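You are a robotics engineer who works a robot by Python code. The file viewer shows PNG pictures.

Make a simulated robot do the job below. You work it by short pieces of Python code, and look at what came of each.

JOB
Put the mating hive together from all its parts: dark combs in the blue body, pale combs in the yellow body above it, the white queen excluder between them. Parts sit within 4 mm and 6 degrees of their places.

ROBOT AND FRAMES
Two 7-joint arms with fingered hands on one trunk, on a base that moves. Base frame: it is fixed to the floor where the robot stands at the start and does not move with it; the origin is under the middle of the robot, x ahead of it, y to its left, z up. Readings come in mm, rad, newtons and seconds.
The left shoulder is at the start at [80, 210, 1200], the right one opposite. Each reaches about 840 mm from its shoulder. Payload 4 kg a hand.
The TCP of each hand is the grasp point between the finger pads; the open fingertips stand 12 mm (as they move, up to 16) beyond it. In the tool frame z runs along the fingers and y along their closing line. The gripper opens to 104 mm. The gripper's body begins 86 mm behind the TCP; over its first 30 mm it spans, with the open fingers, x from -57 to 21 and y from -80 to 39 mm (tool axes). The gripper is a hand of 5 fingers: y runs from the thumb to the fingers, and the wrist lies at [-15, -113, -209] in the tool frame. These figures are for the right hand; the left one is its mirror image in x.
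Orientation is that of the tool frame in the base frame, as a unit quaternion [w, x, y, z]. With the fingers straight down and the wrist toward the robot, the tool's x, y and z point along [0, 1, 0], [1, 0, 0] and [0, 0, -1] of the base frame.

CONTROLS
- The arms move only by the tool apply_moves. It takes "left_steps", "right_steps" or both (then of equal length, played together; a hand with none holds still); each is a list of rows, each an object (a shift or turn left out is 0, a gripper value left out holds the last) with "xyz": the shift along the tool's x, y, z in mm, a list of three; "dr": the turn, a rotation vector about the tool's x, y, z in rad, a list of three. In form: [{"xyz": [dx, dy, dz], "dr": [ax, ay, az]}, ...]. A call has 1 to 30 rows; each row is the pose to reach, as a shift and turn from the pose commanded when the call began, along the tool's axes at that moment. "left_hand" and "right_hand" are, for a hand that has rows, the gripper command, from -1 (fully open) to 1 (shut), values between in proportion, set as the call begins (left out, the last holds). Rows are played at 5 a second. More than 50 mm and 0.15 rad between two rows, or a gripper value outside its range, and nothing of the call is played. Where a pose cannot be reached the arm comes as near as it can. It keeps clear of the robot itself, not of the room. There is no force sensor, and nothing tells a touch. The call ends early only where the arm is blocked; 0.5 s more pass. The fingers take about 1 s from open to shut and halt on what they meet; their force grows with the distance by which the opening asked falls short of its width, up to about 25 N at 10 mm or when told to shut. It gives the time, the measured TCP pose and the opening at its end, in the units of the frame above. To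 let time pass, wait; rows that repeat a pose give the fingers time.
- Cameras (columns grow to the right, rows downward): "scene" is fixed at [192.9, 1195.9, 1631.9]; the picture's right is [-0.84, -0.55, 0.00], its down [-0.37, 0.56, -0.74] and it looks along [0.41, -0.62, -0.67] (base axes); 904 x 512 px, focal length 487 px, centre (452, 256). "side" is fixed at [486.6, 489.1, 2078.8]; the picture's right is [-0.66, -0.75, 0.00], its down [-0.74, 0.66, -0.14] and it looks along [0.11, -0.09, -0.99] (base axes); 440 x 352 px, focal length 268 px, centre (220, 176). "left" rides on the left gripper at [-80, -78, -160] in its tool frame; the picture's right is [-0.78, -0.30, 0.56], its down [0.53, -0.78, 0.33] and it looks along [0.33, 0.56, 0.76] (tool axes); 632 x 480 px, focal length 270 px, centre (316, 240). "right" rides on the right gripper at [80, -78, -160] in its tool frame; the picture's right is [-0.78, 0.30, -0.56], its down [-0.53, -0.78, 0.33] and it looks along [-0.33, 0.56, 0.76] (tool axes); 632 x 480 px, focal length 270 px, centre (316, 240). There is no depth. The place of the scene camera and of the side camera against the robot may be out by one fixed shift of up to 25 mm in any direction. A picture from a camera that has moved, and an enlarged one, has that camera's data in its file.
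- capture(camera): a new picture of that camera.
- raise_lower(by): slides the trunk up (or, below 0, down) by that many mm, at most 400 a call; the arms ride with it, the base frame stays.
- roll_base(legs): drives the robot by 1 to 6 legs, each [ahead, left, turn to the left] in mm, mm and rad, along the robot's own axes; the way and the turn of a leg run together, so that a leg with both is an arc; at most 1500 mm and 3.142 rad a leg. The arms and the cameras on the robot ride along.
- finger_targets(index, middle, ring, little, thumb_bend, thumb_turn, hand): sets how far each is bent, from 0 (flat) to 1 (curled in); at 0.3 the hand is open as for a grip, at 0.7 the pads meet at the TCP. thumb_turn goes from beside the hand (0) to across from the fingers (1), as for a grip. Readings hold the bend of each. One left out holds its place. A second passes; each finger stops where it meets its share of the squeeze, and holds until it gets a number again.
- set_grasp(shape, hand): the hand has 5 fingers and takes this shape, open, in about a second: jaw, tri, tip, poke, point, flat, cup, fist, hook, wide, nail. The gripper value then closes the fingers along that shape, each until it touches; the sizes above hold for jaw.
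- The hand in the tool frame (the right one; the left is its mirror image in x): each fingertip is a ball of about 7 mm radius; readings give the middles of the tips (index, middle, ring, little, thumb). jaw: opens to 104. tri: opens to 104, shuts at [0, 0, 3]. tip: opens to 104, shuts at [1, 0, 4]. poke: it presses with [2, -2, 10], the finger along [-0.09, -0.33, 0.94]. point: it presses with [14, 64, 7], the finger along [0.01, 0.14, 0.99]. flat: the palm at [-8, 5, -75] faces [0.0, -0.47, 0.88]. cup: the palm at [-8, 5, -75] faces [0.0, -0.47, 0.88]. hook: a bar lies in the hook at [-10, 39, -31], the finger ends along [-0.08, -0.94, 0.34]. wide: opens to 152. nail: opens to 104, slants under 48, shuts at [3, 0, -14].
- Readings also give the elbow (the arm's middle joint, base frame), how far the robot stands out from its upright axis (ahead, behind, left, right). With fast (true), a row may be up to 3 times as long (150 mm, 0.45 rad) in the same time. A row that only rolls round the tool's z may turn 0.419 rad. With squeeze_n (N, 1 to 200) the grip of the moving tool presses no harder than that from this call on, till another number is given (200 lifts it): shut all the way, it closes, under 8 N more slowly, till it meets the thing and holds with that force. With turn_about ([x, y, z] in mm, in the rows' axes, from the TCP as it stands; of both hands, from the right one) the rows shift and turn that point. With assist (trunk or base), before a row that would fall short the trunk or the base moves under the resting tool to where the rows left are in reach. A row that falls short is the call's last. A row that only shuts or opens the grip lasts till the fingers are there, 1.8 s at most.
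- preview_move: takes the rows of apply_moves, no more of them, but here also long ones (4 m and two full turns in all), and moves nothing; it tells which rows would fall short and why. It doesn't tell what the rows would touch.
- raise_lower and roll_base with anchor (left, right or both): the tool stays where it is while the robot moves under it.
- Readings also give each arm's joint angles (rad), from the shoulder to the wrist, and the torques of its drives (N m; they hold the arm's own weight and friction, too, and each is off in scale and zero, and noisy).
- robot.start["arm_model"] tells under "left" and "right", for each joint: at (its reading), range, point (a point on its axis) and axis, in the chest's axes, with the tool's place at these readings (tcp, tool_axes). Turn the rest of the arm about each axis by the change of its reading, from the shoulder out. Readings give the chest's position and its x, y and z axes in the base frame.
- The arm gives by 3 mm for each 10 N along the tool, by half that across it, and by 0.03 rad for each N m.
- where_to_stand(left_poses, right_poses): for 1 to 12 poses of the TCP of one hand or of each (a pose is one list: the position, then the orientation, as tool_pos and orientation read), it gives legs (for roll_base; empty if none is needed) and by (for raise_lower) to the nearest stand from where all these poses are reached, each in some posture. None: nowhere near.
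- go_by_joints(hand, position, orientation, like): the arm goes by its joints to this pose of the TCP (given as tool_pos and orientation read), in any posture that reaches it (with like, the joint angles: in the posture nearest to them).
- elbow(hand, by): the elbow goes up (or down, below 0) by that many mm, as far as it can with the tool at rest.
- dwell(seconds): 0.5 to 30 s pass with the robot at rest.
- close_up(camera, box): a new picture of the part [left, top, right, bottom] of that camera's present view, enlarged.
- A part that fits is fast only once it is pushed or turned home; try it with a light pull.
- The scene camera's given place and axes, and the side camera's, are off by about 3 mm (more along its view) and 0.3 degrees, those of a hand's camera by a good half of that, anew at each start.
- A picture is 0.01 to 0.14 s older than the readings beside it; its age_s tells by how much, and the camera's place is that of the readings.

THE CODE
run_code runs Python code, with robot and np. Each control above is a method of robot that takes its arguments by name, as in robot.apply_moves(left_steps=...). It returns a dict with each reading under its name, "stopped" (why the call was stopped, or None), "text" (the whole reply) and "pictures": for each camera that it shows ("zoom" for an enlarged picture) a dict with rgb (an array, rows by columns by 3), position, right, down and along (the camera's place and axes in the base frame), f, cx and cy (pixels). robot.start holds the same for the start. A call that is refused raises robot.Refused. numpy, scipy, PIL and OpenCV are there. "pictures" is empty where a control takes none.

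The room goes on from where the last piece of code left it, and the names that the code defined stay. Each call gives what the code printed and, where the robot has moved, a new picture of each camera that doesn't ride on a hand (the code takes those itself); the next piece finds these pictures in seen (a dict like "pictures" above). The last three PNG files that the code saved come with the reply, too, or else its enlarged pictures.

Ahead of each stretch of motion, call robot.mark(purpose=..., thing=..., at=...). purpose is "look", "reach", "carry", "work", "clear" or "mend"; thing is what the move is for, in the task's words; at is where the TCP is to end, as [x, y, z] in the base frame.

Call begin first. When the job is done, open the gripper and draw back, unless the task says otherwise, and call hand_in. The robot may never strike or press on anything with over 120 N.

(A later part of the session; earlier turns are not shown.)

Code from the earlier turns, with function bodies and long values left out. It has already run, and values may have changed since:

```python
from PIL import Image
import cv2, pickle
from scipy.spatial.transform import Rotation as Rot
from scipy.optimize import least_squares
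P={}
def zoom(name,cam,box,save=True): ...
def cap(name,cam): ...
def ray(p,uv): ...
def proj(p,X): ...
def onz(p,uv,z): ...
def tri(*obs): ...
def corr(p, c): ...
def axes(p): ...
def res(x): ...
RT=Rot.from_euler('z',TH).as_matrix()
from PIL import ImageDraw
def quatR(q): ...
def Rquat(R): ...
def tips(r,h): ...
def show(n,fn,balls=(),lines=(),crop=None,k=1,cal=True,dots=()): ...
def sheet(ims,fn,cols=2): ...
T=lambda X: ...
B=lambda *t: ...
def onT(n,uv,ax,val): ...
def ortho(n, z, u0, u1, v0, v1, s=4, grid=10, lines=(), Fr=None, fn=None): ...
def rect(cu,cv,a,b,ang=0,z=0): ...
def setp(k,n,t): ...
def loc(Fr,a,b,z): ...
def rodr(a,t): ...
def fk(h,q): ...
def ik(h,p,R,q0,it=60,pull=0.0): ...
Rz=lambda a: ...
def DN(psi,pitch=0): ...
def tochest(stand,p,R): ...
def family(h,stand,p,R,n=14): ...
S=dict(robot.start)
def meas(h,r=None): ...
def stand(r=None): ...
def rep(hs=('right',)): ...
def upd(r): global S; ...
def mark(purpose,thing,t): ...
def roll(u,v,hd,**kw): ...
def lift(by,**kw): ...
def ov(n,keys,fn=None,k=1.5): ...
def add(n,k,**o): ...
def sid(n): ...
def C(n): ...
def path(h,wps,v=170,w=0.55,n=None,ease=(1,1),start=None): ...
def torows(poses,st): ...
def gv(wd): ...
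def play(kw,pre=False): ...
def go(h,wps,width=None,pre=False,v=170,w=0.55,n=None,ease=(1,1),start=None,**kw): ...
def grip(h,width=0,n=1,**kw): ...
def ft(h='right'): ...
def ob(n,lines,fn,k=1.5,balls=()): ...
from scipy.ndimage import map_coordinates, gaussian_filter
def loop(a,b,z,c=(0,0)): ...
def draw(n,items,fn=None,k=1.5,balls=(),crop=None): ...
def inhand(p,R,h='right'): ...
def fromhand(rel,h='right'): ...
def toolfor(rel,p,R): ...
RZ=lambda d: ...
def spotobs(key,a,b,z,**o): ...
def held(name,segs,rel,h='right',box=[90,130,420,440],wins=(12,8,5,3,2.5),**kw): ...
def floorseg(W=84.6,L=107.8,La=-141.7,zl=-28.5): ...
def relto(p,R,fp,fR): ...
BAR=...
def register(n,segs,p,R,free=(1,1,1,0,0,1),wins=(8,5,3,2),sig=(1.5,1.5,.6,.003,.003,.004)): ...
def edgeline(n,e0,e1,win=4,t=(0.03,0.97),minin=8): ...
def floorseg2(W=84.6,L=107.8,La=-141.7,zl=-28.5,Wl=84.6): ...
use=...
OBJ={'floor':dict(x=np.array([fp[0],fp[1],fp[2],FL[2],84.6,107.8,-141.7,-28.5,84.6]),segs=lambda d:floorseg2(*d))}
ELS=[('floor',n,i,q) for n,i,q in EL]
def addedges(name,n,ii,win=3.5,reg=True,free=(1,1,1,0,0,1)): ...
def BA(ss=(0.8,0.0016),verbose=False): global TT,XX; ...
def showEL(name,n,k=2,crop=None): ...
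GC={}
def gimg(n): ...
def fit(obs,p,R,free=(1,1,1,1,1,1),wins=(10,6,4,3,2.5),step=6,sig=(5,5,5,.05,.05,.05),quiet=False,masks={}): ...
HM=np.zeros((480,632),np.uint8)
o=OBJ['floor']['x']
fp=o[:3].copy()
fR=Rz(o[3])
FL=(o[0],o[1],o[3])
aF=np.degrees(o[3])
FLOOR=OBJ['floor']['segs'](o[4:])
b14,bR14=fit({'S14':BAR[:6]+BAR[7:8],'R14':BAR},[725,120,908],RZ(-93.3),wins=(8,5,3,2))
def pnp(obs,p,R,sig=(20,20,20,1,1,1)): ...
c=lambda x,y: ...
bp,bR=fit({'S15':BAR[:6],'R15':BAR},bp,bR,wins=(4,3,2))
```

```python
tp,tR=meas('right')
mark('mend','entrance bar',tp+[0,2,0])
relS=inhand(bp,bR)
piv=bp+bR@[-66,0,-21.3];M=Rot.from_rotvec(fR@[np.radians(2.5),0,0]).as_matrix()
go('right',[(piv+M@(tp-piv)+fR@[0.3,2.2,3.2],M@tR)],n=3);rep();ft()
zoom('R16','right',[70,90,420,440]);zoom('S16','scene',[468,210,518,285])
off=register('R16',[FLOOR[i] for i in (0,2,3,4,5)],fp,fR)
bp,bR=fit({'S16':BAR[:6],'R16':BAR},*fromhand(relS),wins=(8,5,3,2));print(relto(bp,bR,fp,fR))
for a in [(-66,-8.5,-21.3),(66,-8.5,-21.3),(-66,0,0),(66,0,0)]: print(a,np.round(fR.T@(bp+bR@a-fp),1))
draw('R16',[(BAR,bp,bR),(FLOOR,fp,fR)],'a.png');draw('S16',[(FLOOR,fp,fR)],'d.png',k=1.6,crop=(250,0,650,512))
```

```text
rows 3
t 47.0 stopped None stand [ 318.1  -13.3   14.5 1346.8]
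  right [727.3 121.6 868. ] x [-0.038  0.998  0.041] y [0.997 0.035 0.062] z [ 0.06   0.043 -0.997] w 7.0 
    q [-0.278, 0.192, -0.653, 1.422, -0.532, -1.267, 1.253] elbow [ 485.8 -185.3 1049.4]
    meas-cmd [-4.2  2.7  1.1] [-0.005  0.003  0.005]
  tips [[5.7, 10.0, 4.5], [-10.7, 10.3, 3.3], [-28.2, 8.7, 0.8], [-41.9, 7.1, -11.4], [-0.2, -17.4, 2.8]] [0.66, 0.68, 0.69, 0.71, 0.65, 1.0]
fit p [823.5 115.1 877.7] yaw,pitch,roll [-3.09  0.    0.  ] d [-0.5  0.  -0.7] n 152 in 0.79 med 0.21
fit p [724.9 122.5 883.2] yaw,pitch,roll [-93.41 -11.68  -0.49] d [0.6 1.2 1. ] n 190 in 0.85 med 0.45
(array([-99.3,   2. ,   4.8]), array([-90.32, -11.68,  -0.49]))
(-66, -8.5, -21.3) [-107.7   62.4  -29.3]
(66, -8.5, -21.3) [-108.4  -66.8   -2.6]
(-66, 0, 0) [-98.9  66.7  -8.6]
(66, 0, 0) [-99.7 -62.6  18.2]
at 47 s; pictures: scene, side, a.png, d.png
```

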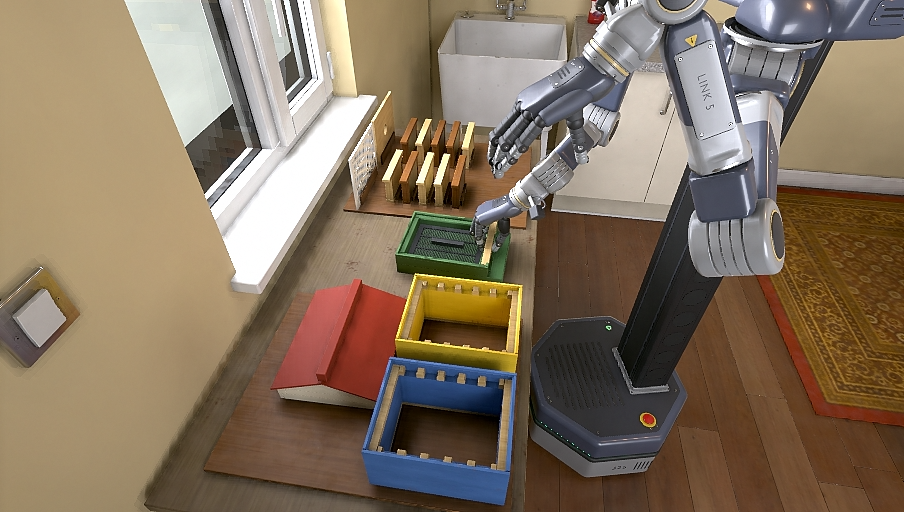

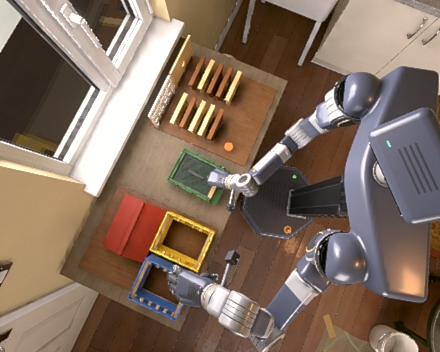

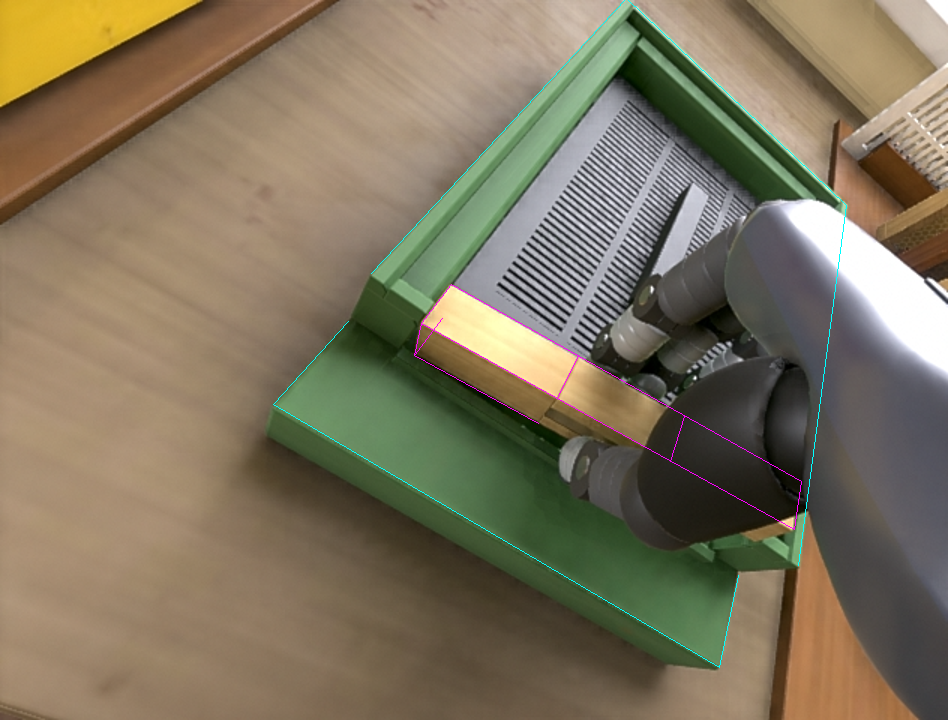

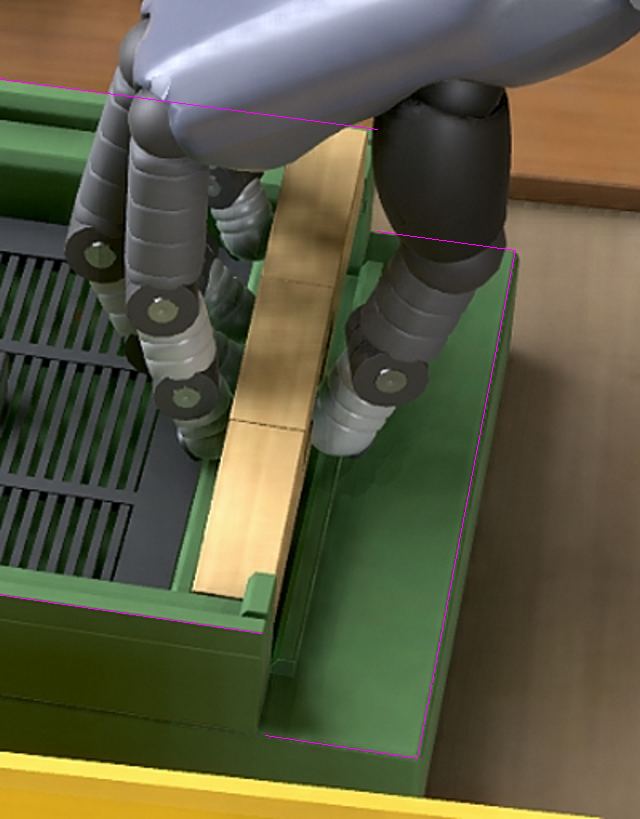

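```python
mark('clear','entrance bar',meas('right')[0])
grip('right',width=30,n=2);rep();ft()
zoom('R17','right',[70,90,420,440]);zoom('S17','scene',[468,210,518,285])
draw('R17',[(BAR,loc(FL,-98.8,0,fp[2]-8),RZ(aF-90)),(FLOOR,fp,fR)],'a.png');draw('S17',[(BAR[:4],loc(FL,-98.8,0,fp[2]-8),RZ(aF-90))],'d.png',k=1.6,crop=(250,0,650,512))
```

```text
t 48.6 stopped None stand [ 318.1  -13.3   14.5 1346.8]
  right [727.7 122.1 866.2] x [-0.036  0.998  0.041] y [0.998 0.034 0.059] z [ 0.058  0.043 -0.997] w 30.7 
    q [-0.278, 0.19, -0.653, 1.419, -0.534, -1.262, 1.258] elbow [ 490.3 -186.2 1048.9]
    meas-cmd [-3.8  3.1 -0.7] [-0.005  0.006  0.003]
  tips [[5.7, 21.4, 4.4], [-11.3, 21.5, 4.2], [-27.8, 21.9, 1.2], [-43.1, 25.5, -12.3], [0.6, -22.9, 3.0]] [0.58, 0.58, 0.58, 0.58, 0.58, 1.0]
at 49 s; pictures: scene, side, a.png, d.png
```

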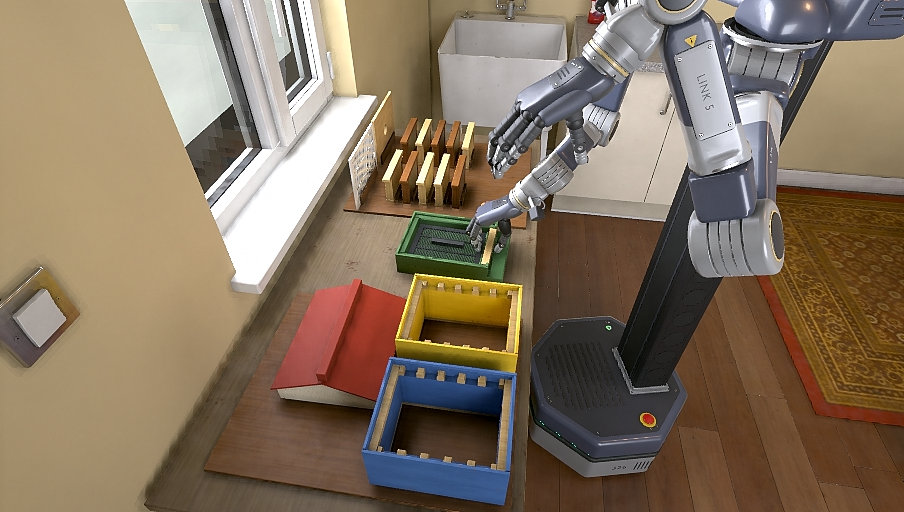

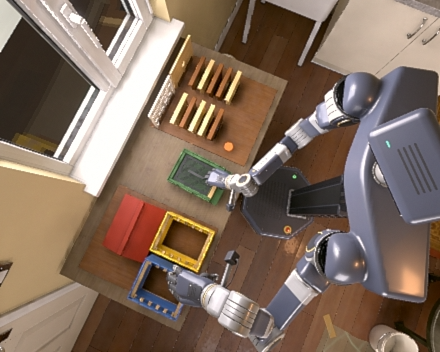

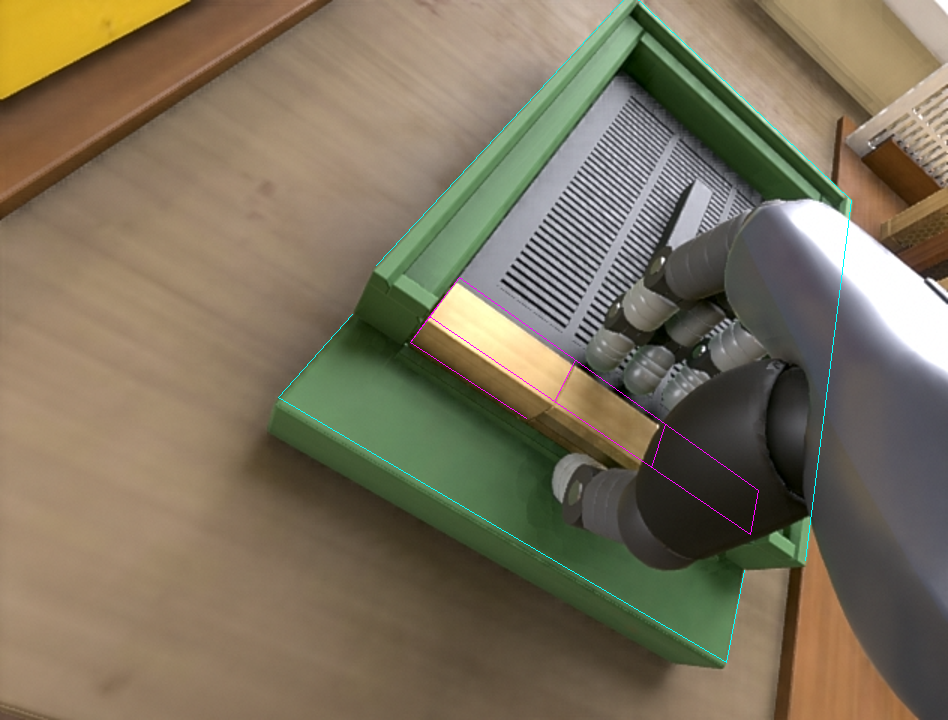

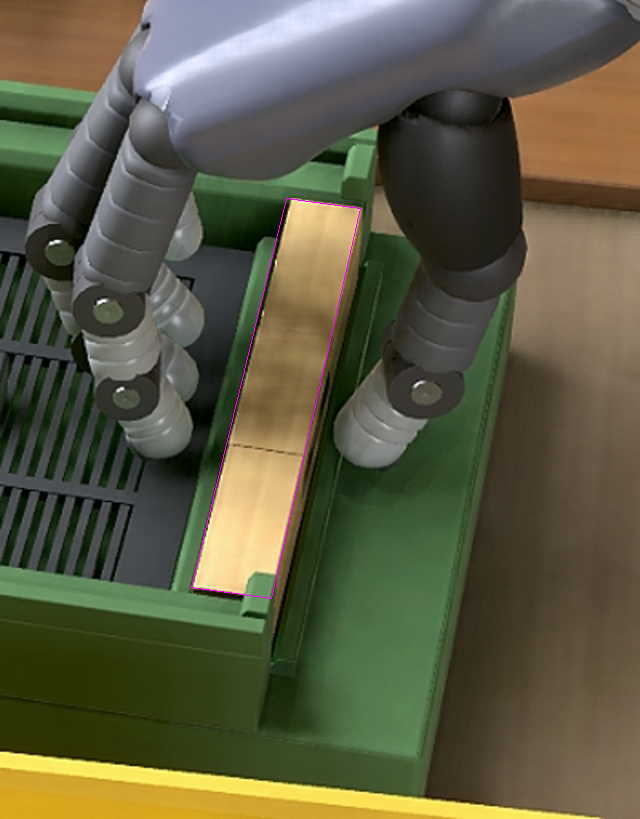

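```python
def go2(wl,wr,width=None,pre=False,v=170,w=0.55,n=None,ease=(1,1),**kw):
    if n is None: n=max(len(path('left',wl,v,w,None,ease)[0]),len(path('right',wr,v,w,None,ease)[0]))
    k={'left_steps':torows(*path('left',wl,v,w,n,ease)),'right_steps':torows(*path('right',wr,v,w,n,ease))};k.update(kw)
    if width is not None: k['left_hand']=k['right_hand']=gv(width)
    print('rows',n);return play(k,pre)
def bodygrip(c,ang,zt,tilt=8,du=-3):
    R=RZ(ang);c=np.array([c[0],c[1],zt])
    return (c+R@[du,76,-29],DN(ang-90,tilt)),(c+R@[du,-76,-29],DN(ang+90,tilt))
sA=stand();bl=OBJ['blue']['x'];ye=OBJ['yel']['x']
for st_,c,ang,zt in [((248,478,14.5,1347),bl,0,946),((248,478,14.5,1347),bl,0,1081),((318,-13,14.5,1347),fp,aF,990),((318,-13,14.5,1460),fp,aF,1130),((290,400,0,1347),bl,0,1081)]:
    L,R_=bodygrip(c,ang,zt)
    for h,(p,R) in (('left',L),('right',R_)):
        f=family(h,st_,p,R,6);print(st_,zt,h,[(round(float(a),2),np.round(q,1).tolist(),np.round(e).tolist()) for a,q,e in f[:1]])
L,R_=bodygrip(fp,0,1030)
tp,tR=meas('right');lp,lR=meas('left')
wr=[(tp+[0,0,45],tR),((775,75,975),DN(40)),R_];wl=[((740,300,1150),DN(-35)),L]
go2(wl,wr,pre=True,v=190,w=0.65)
L2,R2=bodygrip(fp,0,1085);L3,R3=bodygrip(fp,0,946)
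go2(wl+[L3,L2],wr+[R3,R2],pre=True,n=30)
```

```text
(248, 478, 14.5, 1347) 946 left [(0.75, [0.3, 1.1, -1.5, 0.8, 1.7, -1.2, -1.5], [486.0, 858.0, 1211.0])]
(248, 478, 14.5, 1347) 946 right [(0.56, [-0.8, 1.1, 1.7, 1.2, -0.7, -1.4, -1.9], [487.0, 539.0, 1215.0])]
(248, 478, 14.5, 1347) 1081 left [(0.63, [0.4, 1.3, -1.5, 1.0, 1.8, -1.4, -1.3], [491.0, 892.0, 1277.0])]
(248, 478, 14.5, 1347) 1081 right [(0.43, [-0.8, 1.5, 1.8, 1.4, -1.1, -1.6, -2.0], [494.0, 568.0, 1330.0])]
(318, -13, 14.5, 1347) 990 left [(0.71, [0.3, 1.2, -1.5, 0.8, 1.7, -1.3, -1.5], [565.0, 372.0, 1233.0])]
(318, -13, 14.5, 1347) 990 right [(0.53, [-0.9, 1.2, 1.8, 1.4, -0.8, -1.5, -1.9], [555.0, 65.0, 1252.0])]
(318, -13, 14.5, 1460) 1130 left [(0.68, [0.3, 1.2, -1.5, 0.9, 1.8, -1.3, -1.4], [566.0, 380.0, 1359.0])]
(318, -13, 14.5, 1460) 1130 right [(0.5, [-0.9, 1.3, 1.8, 1.4, -0.9, -1.5, -1.9], [557.0, 71.0, 1389.0])]
(290, 400, 0, 1347) 1081 left [(0.59, [1.1, 1.3, -1.5, 1.4, 1.8, -1.4, -1.3], [484.0, 875.0, 1273.0])]
(290, 400, 0, 1347) 1081 right [(0.56, [-1.2, 1.5, 1.7, 1.2, -1.0, -1.4, -1.7], [467.0, 470.0, 1319.0])]
rows 16
every row is in reach
left fingertips at the last pose, as now bent (base frame): [[686.0, 459.0, 991.0], [702.0, 465.0, 990.0], [718.0, 470.0, 994.0], [731.0, 477.0, 1013.0], [643.0, 566.0, 1008.0]]
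right fingertips at the last pose, as now bent (base frame): [[716.0, 391.0, 995.0], [731.0, 398.0, 995.0], [747.0, 405.0, 998.0], [758.0, 416.0, 1011.0], [740.0, 353.0, 1002.0]]
rows 30
every row is in reach
left fingertips at the last pose, as now bent (base frame): [[686.0, 459.0, 1046.0], [702.0, 465.0, 1045.0], [718.0, 470.0, 1049.0], [731.0, 477.0, 1068.0], [643.0, 566.0, 1063.0]]
right fingertips at the last pose, as now bent (base frame): [[716.0, 391.0, 1050.0], [731.0, 398.0, 1050.0], [747.0, 405.0, 1053.0], [758.0, 416.0, 1066.0], [740.0, 353.0, 1057.0]]
at 49 s; pictures: scene, side
```

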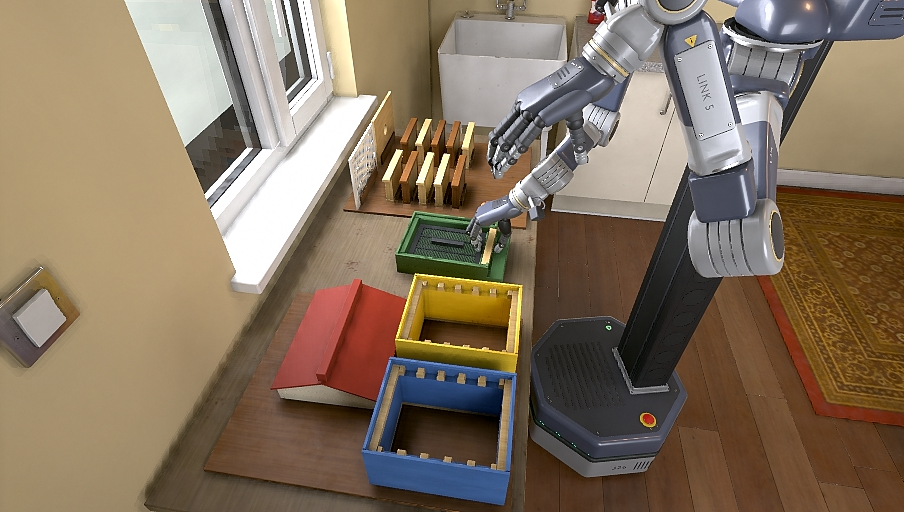

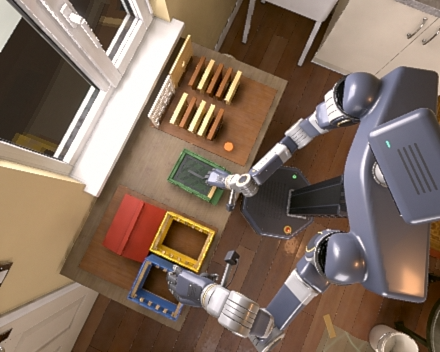

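```python
L,R_=bodygrip(fp,aF,1022)
mark('reach','blue body',(748,530,917))
wr=[(tp+[0,0,42],tR),((772,78,965),DN(38,2)),R_];wl=[((740,300,1140),DN(-38,4)),L]
go2(wl,wr,width=29,v=190,w=0.65);rep(('left','right'))
sA=stand();dA=np.degrees(bl[3])-aF;off=RZ(dA)@[fp[0]-sA[0],fp[1]-sA[1],0]
roll(bl[0]-off[0],bl[1]-off[1],sA[2]+dA);rep(('left','right'));ft('left');ft('right')
cap('R18','right');cap('L18','left');zoom('S18','scene',[340,260,560,512])
sheet([Image.fromarray(P['R18']['rgb']),Image.fromarray(P['L18']['rgb'])],'a.png');show('S18','d.png',balls=list(tips(S,'left'))+list(tips(S,'right')),k=1.5)
```

```text
rows 16
t 52.3 stopped None stand [ 318.1  -13.3   14.5 1347.3]
  left [825.7 190.4 994.6] x [ 0.998 -0.056 -0.   ] y [-0.056 -0.989 -0.138] z [ 0.007  0.138 -0.99 ] w 28.8 
    q [0.298, 1.103, -1.157, 0.916, 1.452, -1.478, -1.386] elbow [ 553.7  362.8 1204.1]
    meas-cmd [-4.7  1.2  1. ] [-0.004  0.004 -0.   ]
  right [817.3  37.5 994.3] x [-0.999  0.052 -0.005] y [ 0.052  0.99  -0.133] z [-0.002 -0.133 -0.991] w 29.9 
    q [0.202, 0.585, -0.476, 1.442, 0.686, -1.635, -0.864] elbow [ 598.  -197.4 1084.8]
    meas-cmd [-2.3  2.2  0.5] [0.001 0.    0.005]
leg [ 66.767 463.08    0.056]
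t 55.3 stopped None stand [ 248.6  458.6   18.  1345.9]
  left [742.7 691.6 993.9] x [ 1.     0.011 -0.001] y [ 0.011 -0.99  -0.143] z [-0.002  0.143 -0.99 ] w 28.8 
    q [0.3, 1.101, -1.157, 0.922, 1.45, -1.477, -1.382] elbow [ 462.7  850.6 1205.1]
    meas-cmd [-4.8 -0.3  0.3] [0.001 0.004 0.006]
  right [743.1 538.5 994.6] x [-1.    -0.009 -0.005] y [-0.009  0.991 -0.132] z [ 0.007 -0.132 -0.991] w 29.9 
    q [0.202, 0.585, -0.475, 1.442, 0.684, -1.634, -0.86] elbow [ 536.6  294.2 1084.5]
    meas-cmd [-3.1  0.7  0.8] [0.002 0.    0.005]
  tips [[-6.7, 22.5, 3.7], [10.8, 20.6, 4.7], [27.3, 22.0, 0.3], [42.6, 24.1, -11.9], [-0.1, -21.4, 2.5]] [0.59, 0.59, 0.59, 0.59, 0.59, 1.0]
  tips [[5.3, 20.8, 4.0], [-11.3, 21.5, 4.2], [-27.8, 21.9, 1.2], [-42.2, 23.6, -12.4], [0.6, -22.9, 3.0]] [0.59, 0.59, 0.58, 0.59, 0.58, 1.0]
at 55 s; pictures: scene, side, a.png, d.png
```

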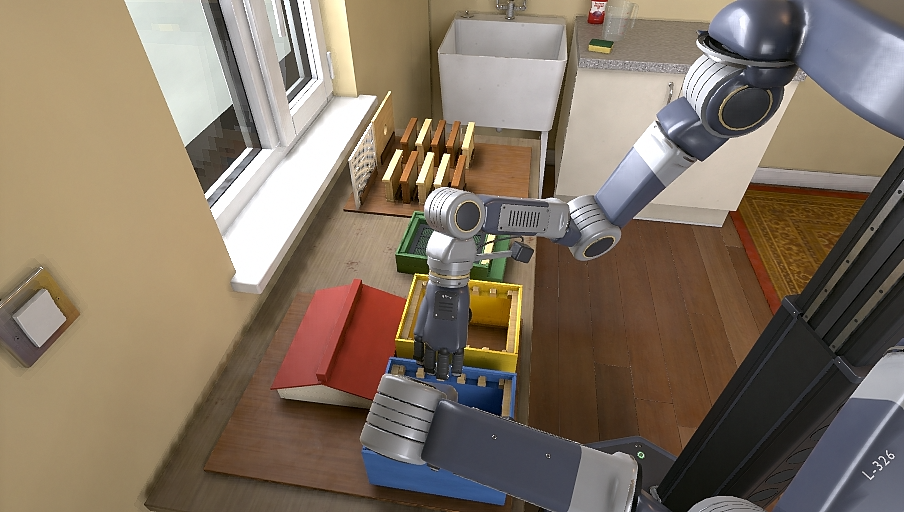

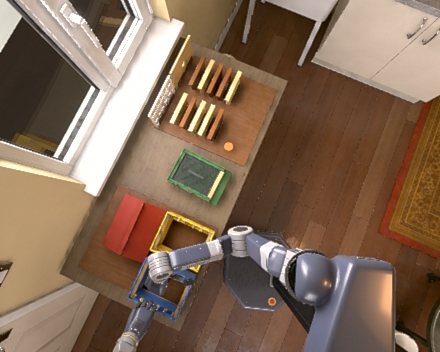

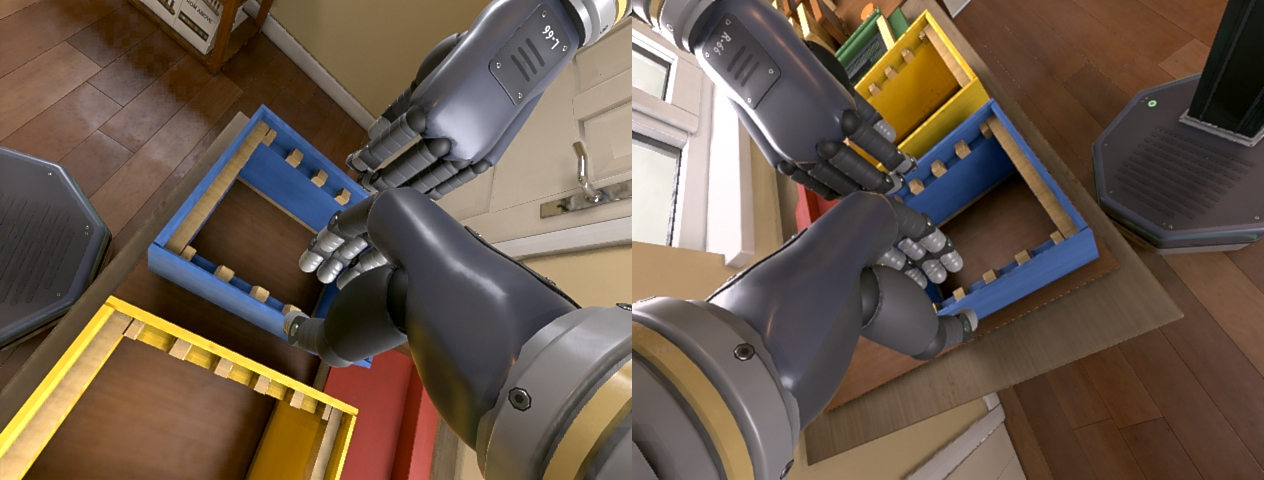

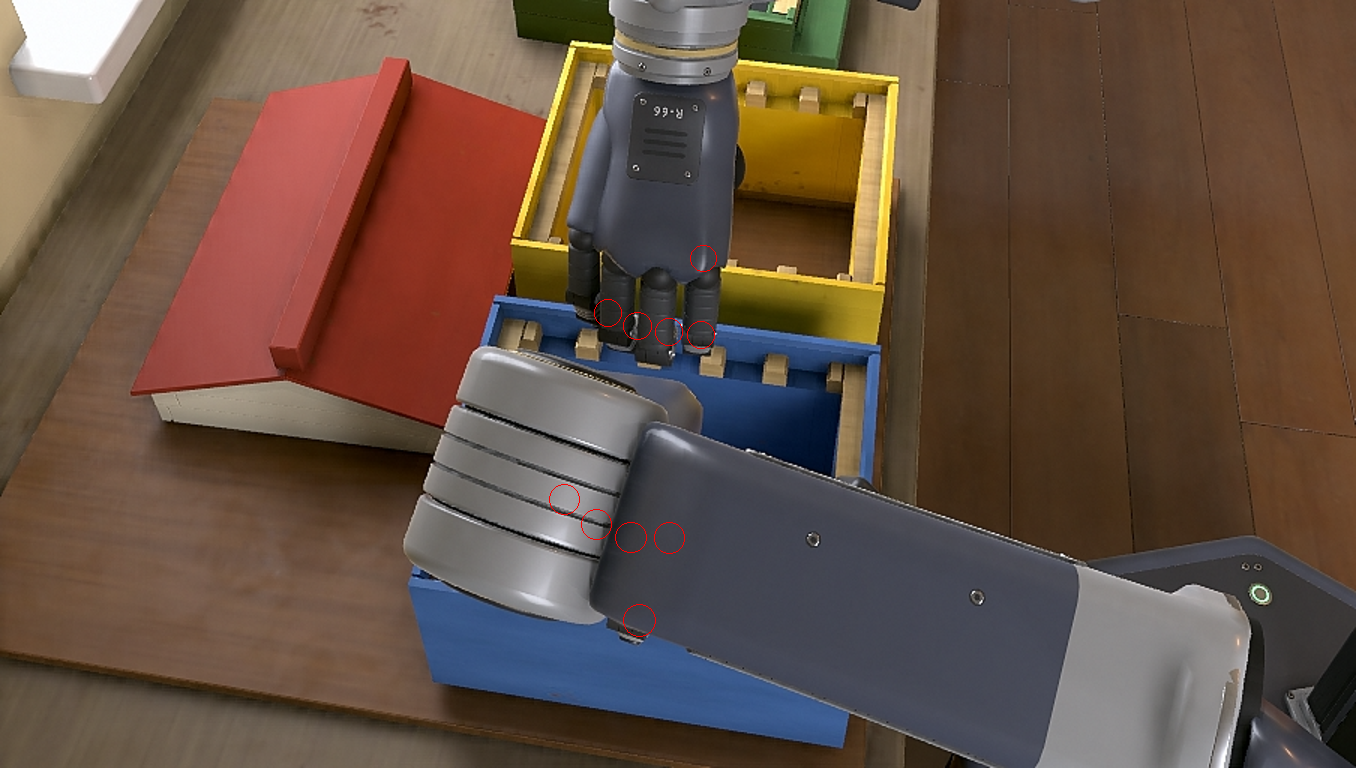

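```python
zoom('R18z','right',[90,90,400,400]);zoom('L18z','left',[250,80,500,350])
BODY=loop(216.4,170.4,0)
bl=OBJ['blue']['x'];bp0=bl[:3].copy();bR0=Rz(bl[3])
pR,RR=fit({'R18z':BODY},bp0,bR0,free=(1,1,1,0,0,1),wins=(8,5,3,2))
pL,RL=fit({'L18z':BODY},bp0,bR0,free=(1,1,1,0,0,1),wins=(8,5,3,2))
low=loop(216.4,170.4,-110)
draw('R18z',[(BODY,pR,RR),(low,pR,RR)],'a.png',k=2,balls=list(tips(S,'right')));draw('L18z',[(BODY,pL,RL),(low,pL,RL)],'d.png',k=2,balls=list(tips(S,'left')))
```

```text
fit p [750.8 607.5 948.2] yaw,pitch,roll [0.15 0.   0.  ] d [-0.8  1.   2.6] n 114 in 0.97 med 0.03
fit p [749.1 606.  948. ] yaw,pitch,roll [0.07 0.   0.  ] d [-2.4 -0.5  2.3] n 110 in 0.92 med 0.21
at 55 s; pictures: a.png, d.png
```

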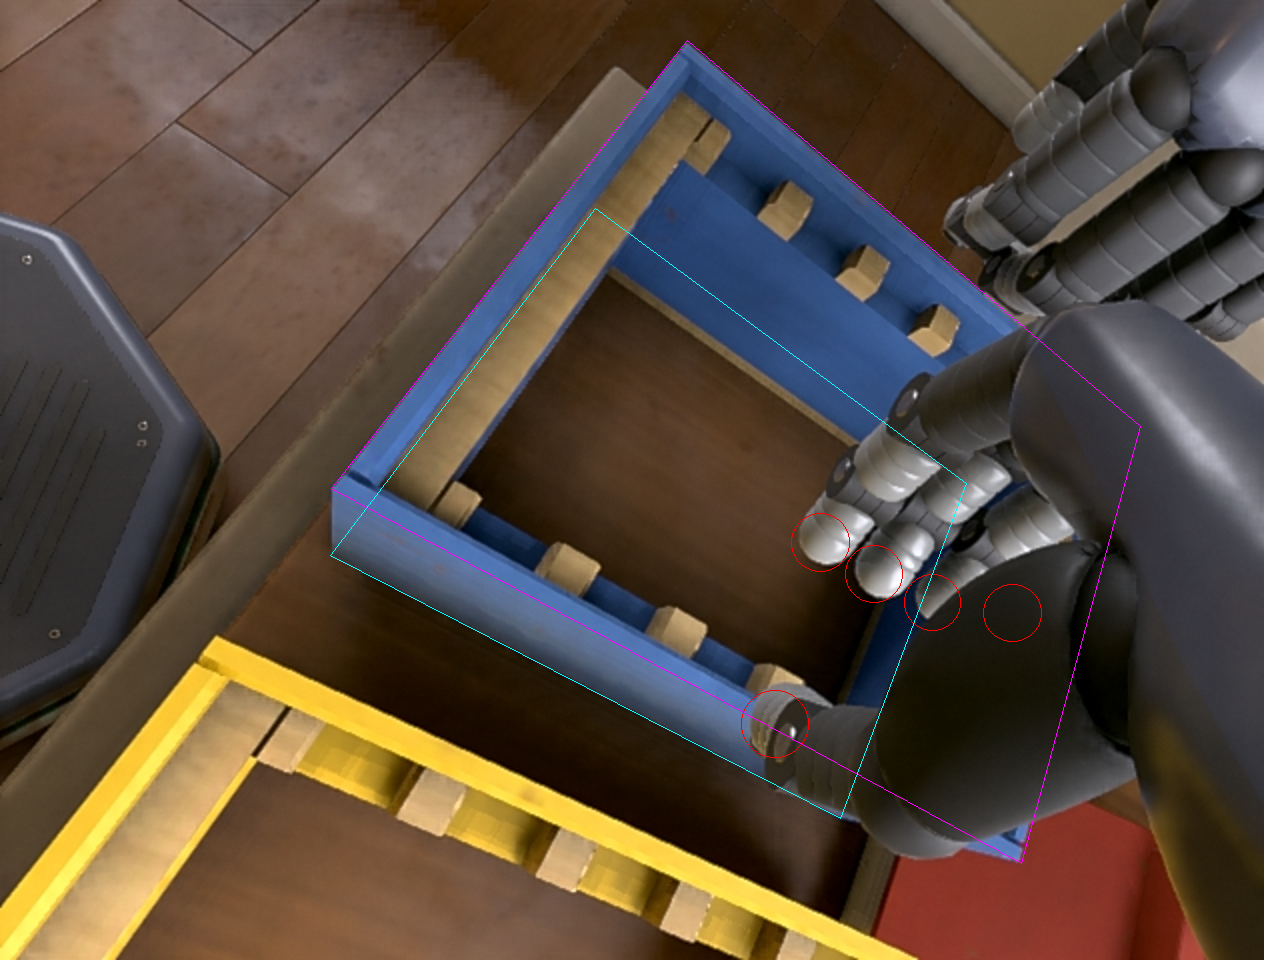

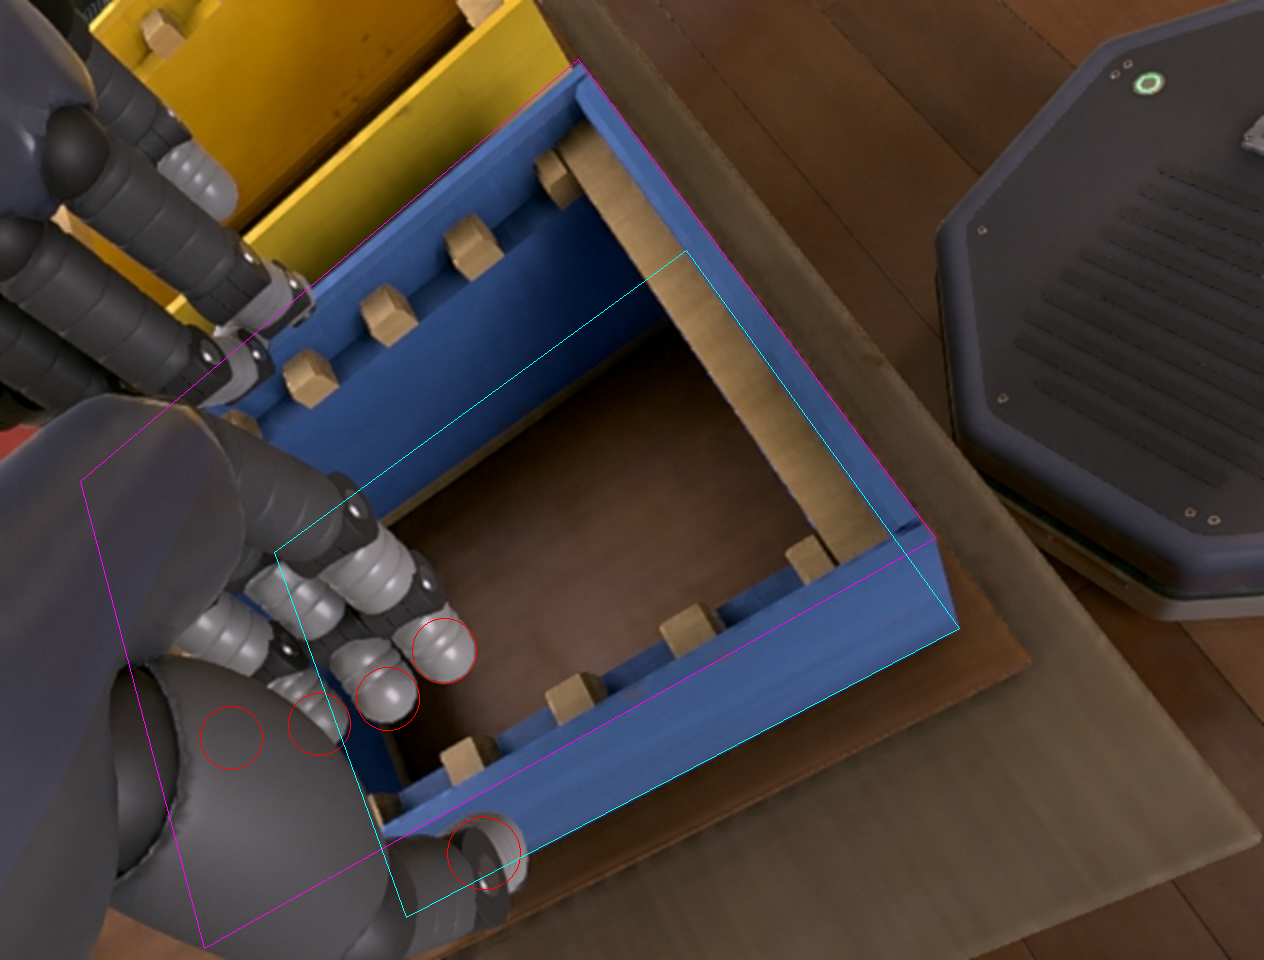

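```python
addedges('blue','R18z',[0,1,2,3],3);addedges('blue','L18z',[1,2,3],3);addedges('yel','R18z',[3],3,reg=False)
L=bodygrip(pL,0.1,948)[0];R_=bodygrip(pR,0.1,948)[1]
R_=(R_[0]+[0,0.8,0],R_[1])
go2([(L[0]+[0,0,48],L[1]),L],[(R_[0]+[0,0,48],R_[1]),R_],v=65);rep(('left','right'));print(L[0],R_[0])
zoom('R19z','right',[40,40,420,440]);zoom('L19z','left',[230,30,570,400])
pR,RR=fit({'R19z':BODY},pR,RR,free=(1,1,1,0,0,1),wins=(8,5,3,2))
pL,RL=fit({'L19z':BODY},pL,RL,free=(1,1,1,0,0,1),wins=(8,5,3,2))
print(np.round(tips(S,'right')@RT-pR,1));print(np.round(tips(S,'left')@RT-pL,1))
sheet([draw('R19z',[(BODY,pR,RR)],None,k=1.3,balls=list(tips(S,'right'))),draw('L19z',[(BODY,pL,RL)],None,k=1.3,balls=list(tips(S,'left')))],'a.png')
```

```text
rows 8
t 58.0 stopped None stand [ 248.5  458.9   18.  1346.4]
  left [745.  684.2 921.1] x [ 1.     0.003 -0.   ] y [ 0.003 -0.99  -0.139] z [-0.001  0.139 -0.99 ] w 28.8 
    q [0.213, 1.007, -1.152, 0.749, 1.41, -1.356, -1.517] elbow [ 463.7  824.5 1178.1]
    meas-cmd [-6.1  2.   2.4] [0.001 0.004 0.007]
  right [747.8 535.8 918.7] x [-1.    -0.001 -0.002] y [-0.001  0.99  -0.143] z [ 0.002 -0.143 -0.99 ] w 29.9 
    q [0.215, 0.499, -0.487, 1.292, 0.646, -1.454, -0.988] elbow [ 515.1  289.1 1077.6]
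    meas-cmd [-3.1  4.3  0.5] [-0.002 -0.001  0.004]
[746.017 682.034 919.   ] [747.884 532.33  919.   ]
fit p [749.2 612.3 941.2] yaw,pitch,roll [0.04 0.   0.  ] d [-1.6  4.8 -7. ] n 109 in 0.79 med 0.22
fit p [749.  605.6 948.1] yaw,pitch,roll [0.08 0.   0.  ] d [-0.2 -0.4  0.1] n 114 in 0.84 med 0.24
[[ -6.6 -56.5 -29.4]
 [ 10.  -55.9 -29.7]
 [ 26.5 -55.  -26.8]
 [ 40.8 -51.4 -13.5]
 [ -1.9 -99.7 -22.2]]
[[-10.6  56.8 -33.7]
 [  6.9  58.8 -34.5]
 [ 23.4  56.9 -30.3]
 [ 38.7  53.2 -18.5]
 [ -4.1 100.1 -26.5]]
at 58 s; pictures: scene, side, a.png
```

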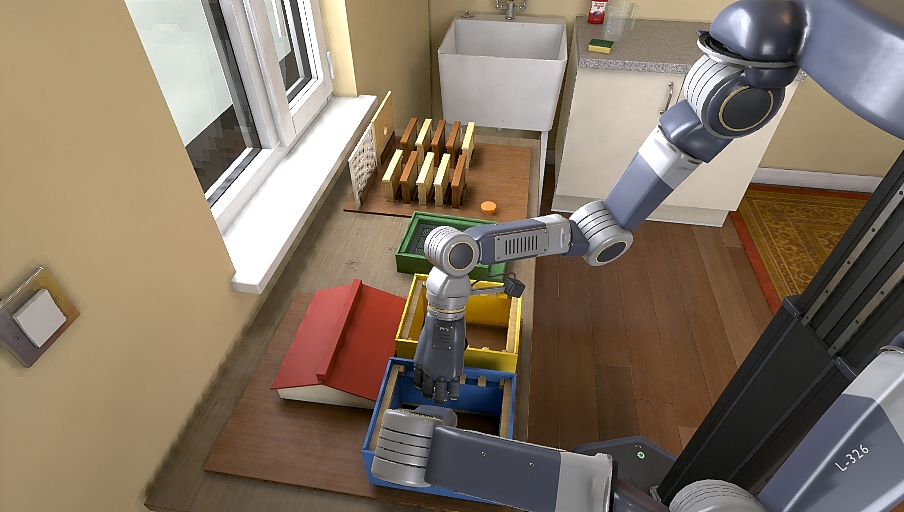

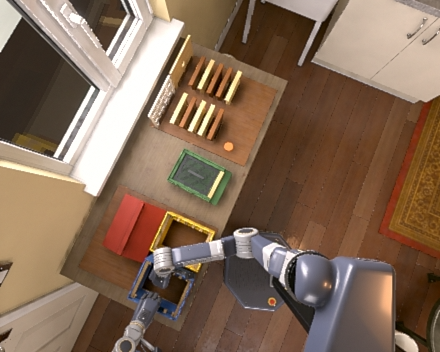

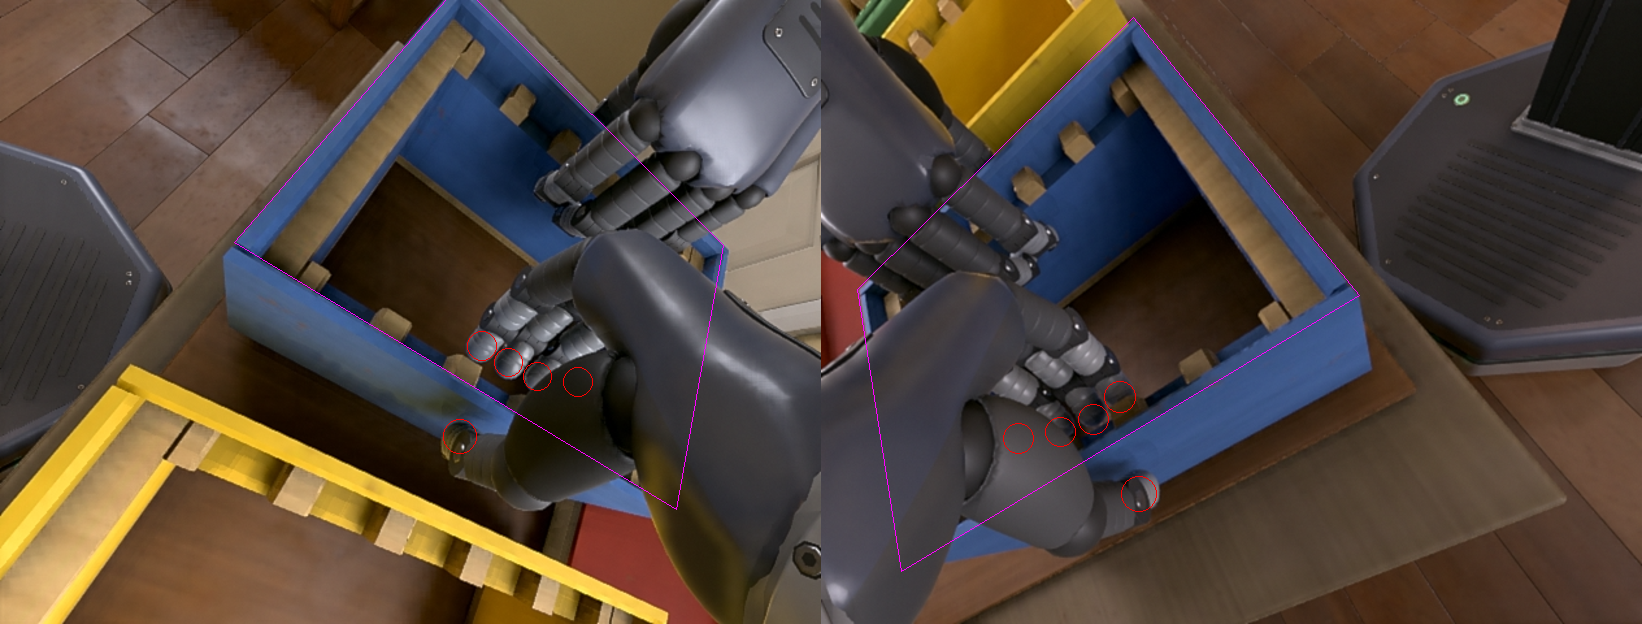

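```python
mark('reach','blue body',meas('right')[0])
grip('both',n=6,squeeze_n=22);rep(('left','right'));ft('left');ft('right')
zoom('R20z','right',[40,40,420,440]);zoom('L20z','left',[230,30,570,400])
B2=BODY+[low[1],low[3]]
BR=[BODY[0],BODY[2],BODY[3],low[1]];BL=BODY+[low[3]]
pR,RR=fit({'R20z':BR},[750.8,607.5,948],bR0,free=(1,1,0,0,0,1),wins=(8,5,3,2))
pL,RL=fit({'L20z':BL},pL,RL,free=(1,1,0,0,0,1),wins=(8,5,3,2))
print(np.round(tips(S,'right')@RT-pR,1));print(np.round(tips(S,'left')@RT-pL,1))
sheet([draw('R20z',[(BODY+low,pR,RR)],None,k=1.3,balls=list(tips(S,'right'))),draw('L20z',[(BODY+low,pL,RL)],None,k=1.3,balls=list(tips(S,'left')))],'a.png')
```

```text
t 60.4 stopped None stand [ 248.5  458.9   18.  1346.4]
  left [744.7 683.9 920.7] x [ 1.    -0.001  0.001] y [-0.001 -0.991 -0.135] z [ 0.001  0.135 -0.991] w 12.0 
    q [0.209, 1.007, -1.15, 0.744, 1.414, -1.358, -1.524] elbow [ 463.7  824.5 1178.1]
    meas-cmd [-6.4  1.7  2. ] [-0.003  0.003  0.003]
  right [747.6 536.1 918.8] x [-1.    -0.005  0.   ] y [-0.005  0.99  -0.141] z [ 0.    -0.141 -0.99 ] w 8.4 
    q [0.215, 0.501, -0.485, 1.29, 0.651, -1.456, -0.991] elbow [ 515.1  289.1 1077.6]
    meas-cmd [-3.4  4.7  0.6] [0.    0.    0.009]
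  tips [[-4.4, 13.7, 3.4], [9.8, 13.4, 4.0], [26.2, 13.4, 1.0], [42.9, 8.7, -12.4], [0.2, -13.4, 2.7]] [0.65, 0.65, 0.65, 0.7, 0.64, 1.0]
  tips [[1.0, 9.1, 3.9], [-9.5, 9.8, 4.0], [-26.7, 8.8, 0.0], [-42.2, 5.4, -11.7], [0.2, -19.5, 3.2]] [0.68, 0.68, 0.69, 0.71, 0.62, 1.0]
fit p [749.5 606.1 948. ] yaw,pitch,roll [0.24 0.   0.  ] d [-1.3 -1.4  0. ] n 114 in 0.62 med 0.34
fit p [750.2 606.4 948.1] yaw,pitch,roll [0.15 0.   0.  ] d [1.2 0.8 0. ] n 138 in 0.74 med 0.25
[[ -3.  -61.6 -34.3]
 [  7.5 -60.8 -34.5]
 [ 24.7 -61.2 -30.4]
 [ 40.2 -62.8 -18.4]
 [ -2.1 -89.8 -29.6]]
[[ -9.9  64.4 -32.6]
 [  4.3  64.7 -33.1]
 [ 20.7  64.3 -30.1]
 [ 37.4  67.1 -16.2]
 [ -5.3  91.1 -28.2]]
at 60 s; pictures: scene, side, a.png
```

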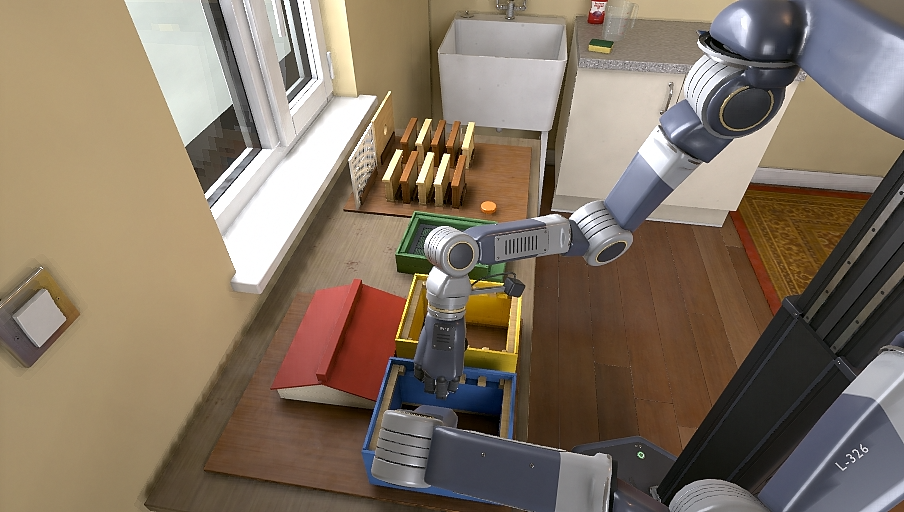

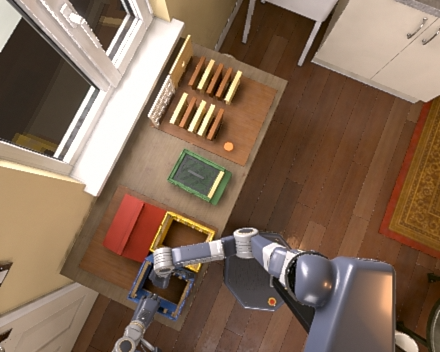

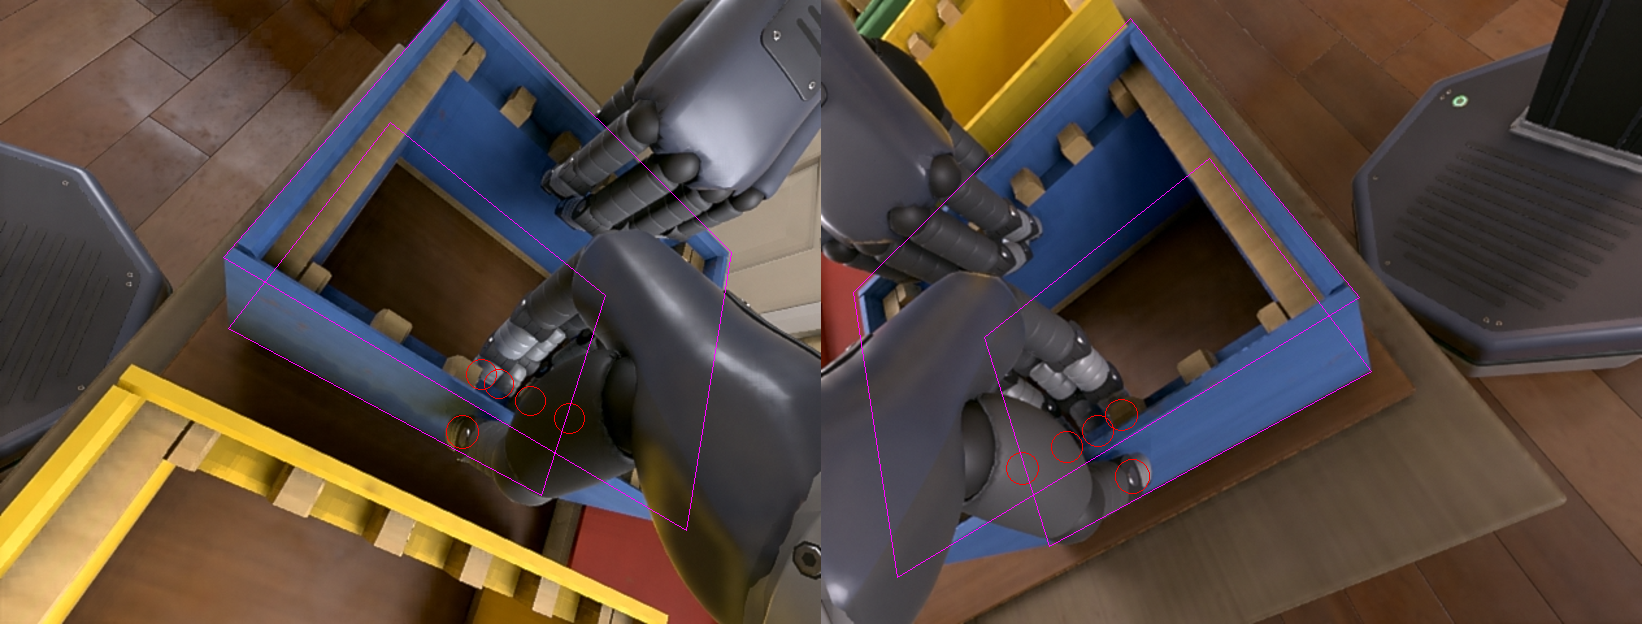

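```python
relR=inhand(pR,RR,'right');relL=inhand(pL,RL,'left')
mark('carry','blue body',bodygrip(fp,aF,990)[1][0])
def both(d,dR=np.eye(3),c=None):
    out=[]
    for h in ('left','right'):
        p,R=meas(h);cc=p if c is None else np.array(c,float)
        out.append((cc+dR@(p-cc)+d,dR@R))
    return out
a=both(np.array([0,0,20.]));b=both(np.array([0,0,140.]))
go2([a[0],b[0]],[a[1],b[1]],v=85);rep(('left','right'));ft('left');ft('right')
zoom('R21z','right',[40,40,420,440]);zoom('L21z','left',[230,30,570,400]);zoom('S21','scene',[340,260,560,512])
pR,RR=fit({'R21z':BR+[BODY[1]]},*fromhand(relR,'right'),wins=(8,5,3,2),sig=(3,3,3,.02,.02,.02))
pL,RL=fit({'L21z':BL},*fromhand(relL,'left'),wins=(8,5,3,2),sig=(3,3,3,.02,.02,.02))
sheet([draw('R21z',[(BODY+low,pR,RR)],None,k=1.3),draw('L21z',[(BODY+low,pL,RL)],None,k=1.3)],'a.png');draw('S21',[(BODY+low,pR,RR)],'d.png',k=1.3)
```

```text
rows 10
t 62.9 stopped None stand [ 248.5  458.9   18.  1344.8]
  left [ 744.8  682.7 1058.2] x [ 1.     0.001 -0.004] y [ 0.    -0.991 -0.132] z [-0.004  0.132 -0.991] w 11.0 
    q [0.29, 1.196, -1.103, 0.991, 1.491, -1.58, -1.281] elbow [ 472.2  856.7 1225.6]
    meas-cmd [-5.9  0.9 -0.5] [-0.006  0.008  0.005]
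  right [ 747.9  535.6 1057.9] x [-1.    -0.007 -0.002] y [-0.007  0.99  -0.139] z [ 0.003 -0.139 -0.99 ] w 7.5 
    q [0.187, 0.703, -0.428, 1.504, 0.733, -1.796, -0.773] elbow [ 568.7  301.  1105.5]
    meas-cmd [-3.   4.2 -0.3] [ 0.002 -0.002  0.011]
  tips [[-7.0, 14.0, 3.9], [10.6, 14.0, 4.5], [28.3, 13.8, -0.7], [42.9, 8.7, -12.4], [0.2, -13.4, 2.7]] [0.65, 0.64, 0.65, 0.7, 0.64, 1.0]
  tips [[2.7, 9.1, 4.7], [-10.5, 10.6, 3.8], [-27.8, 9.1, 1.0], [-42.2, 5.4, -11.7], [0.3, -18.0, 3.3]] [0.67, 0.68, 0.68, 0.71, 0.62, 1.0]
fit p [ 750.6  607.7 1084.3] yaw,pitch,roll [0.26 0.12 0.2 ] d [ 1.   2.2 -2.9] n 142 in 0.89 med 0.23
fit p [ 750.   605.9 1085.9] yaw,pitch,roll [0.14 0.29 0.21] d [-0.6  0.6  0.1] n 141 in 0.94 med 0.24
at 63 s; pictures: scene, side, a.png, d.png
```

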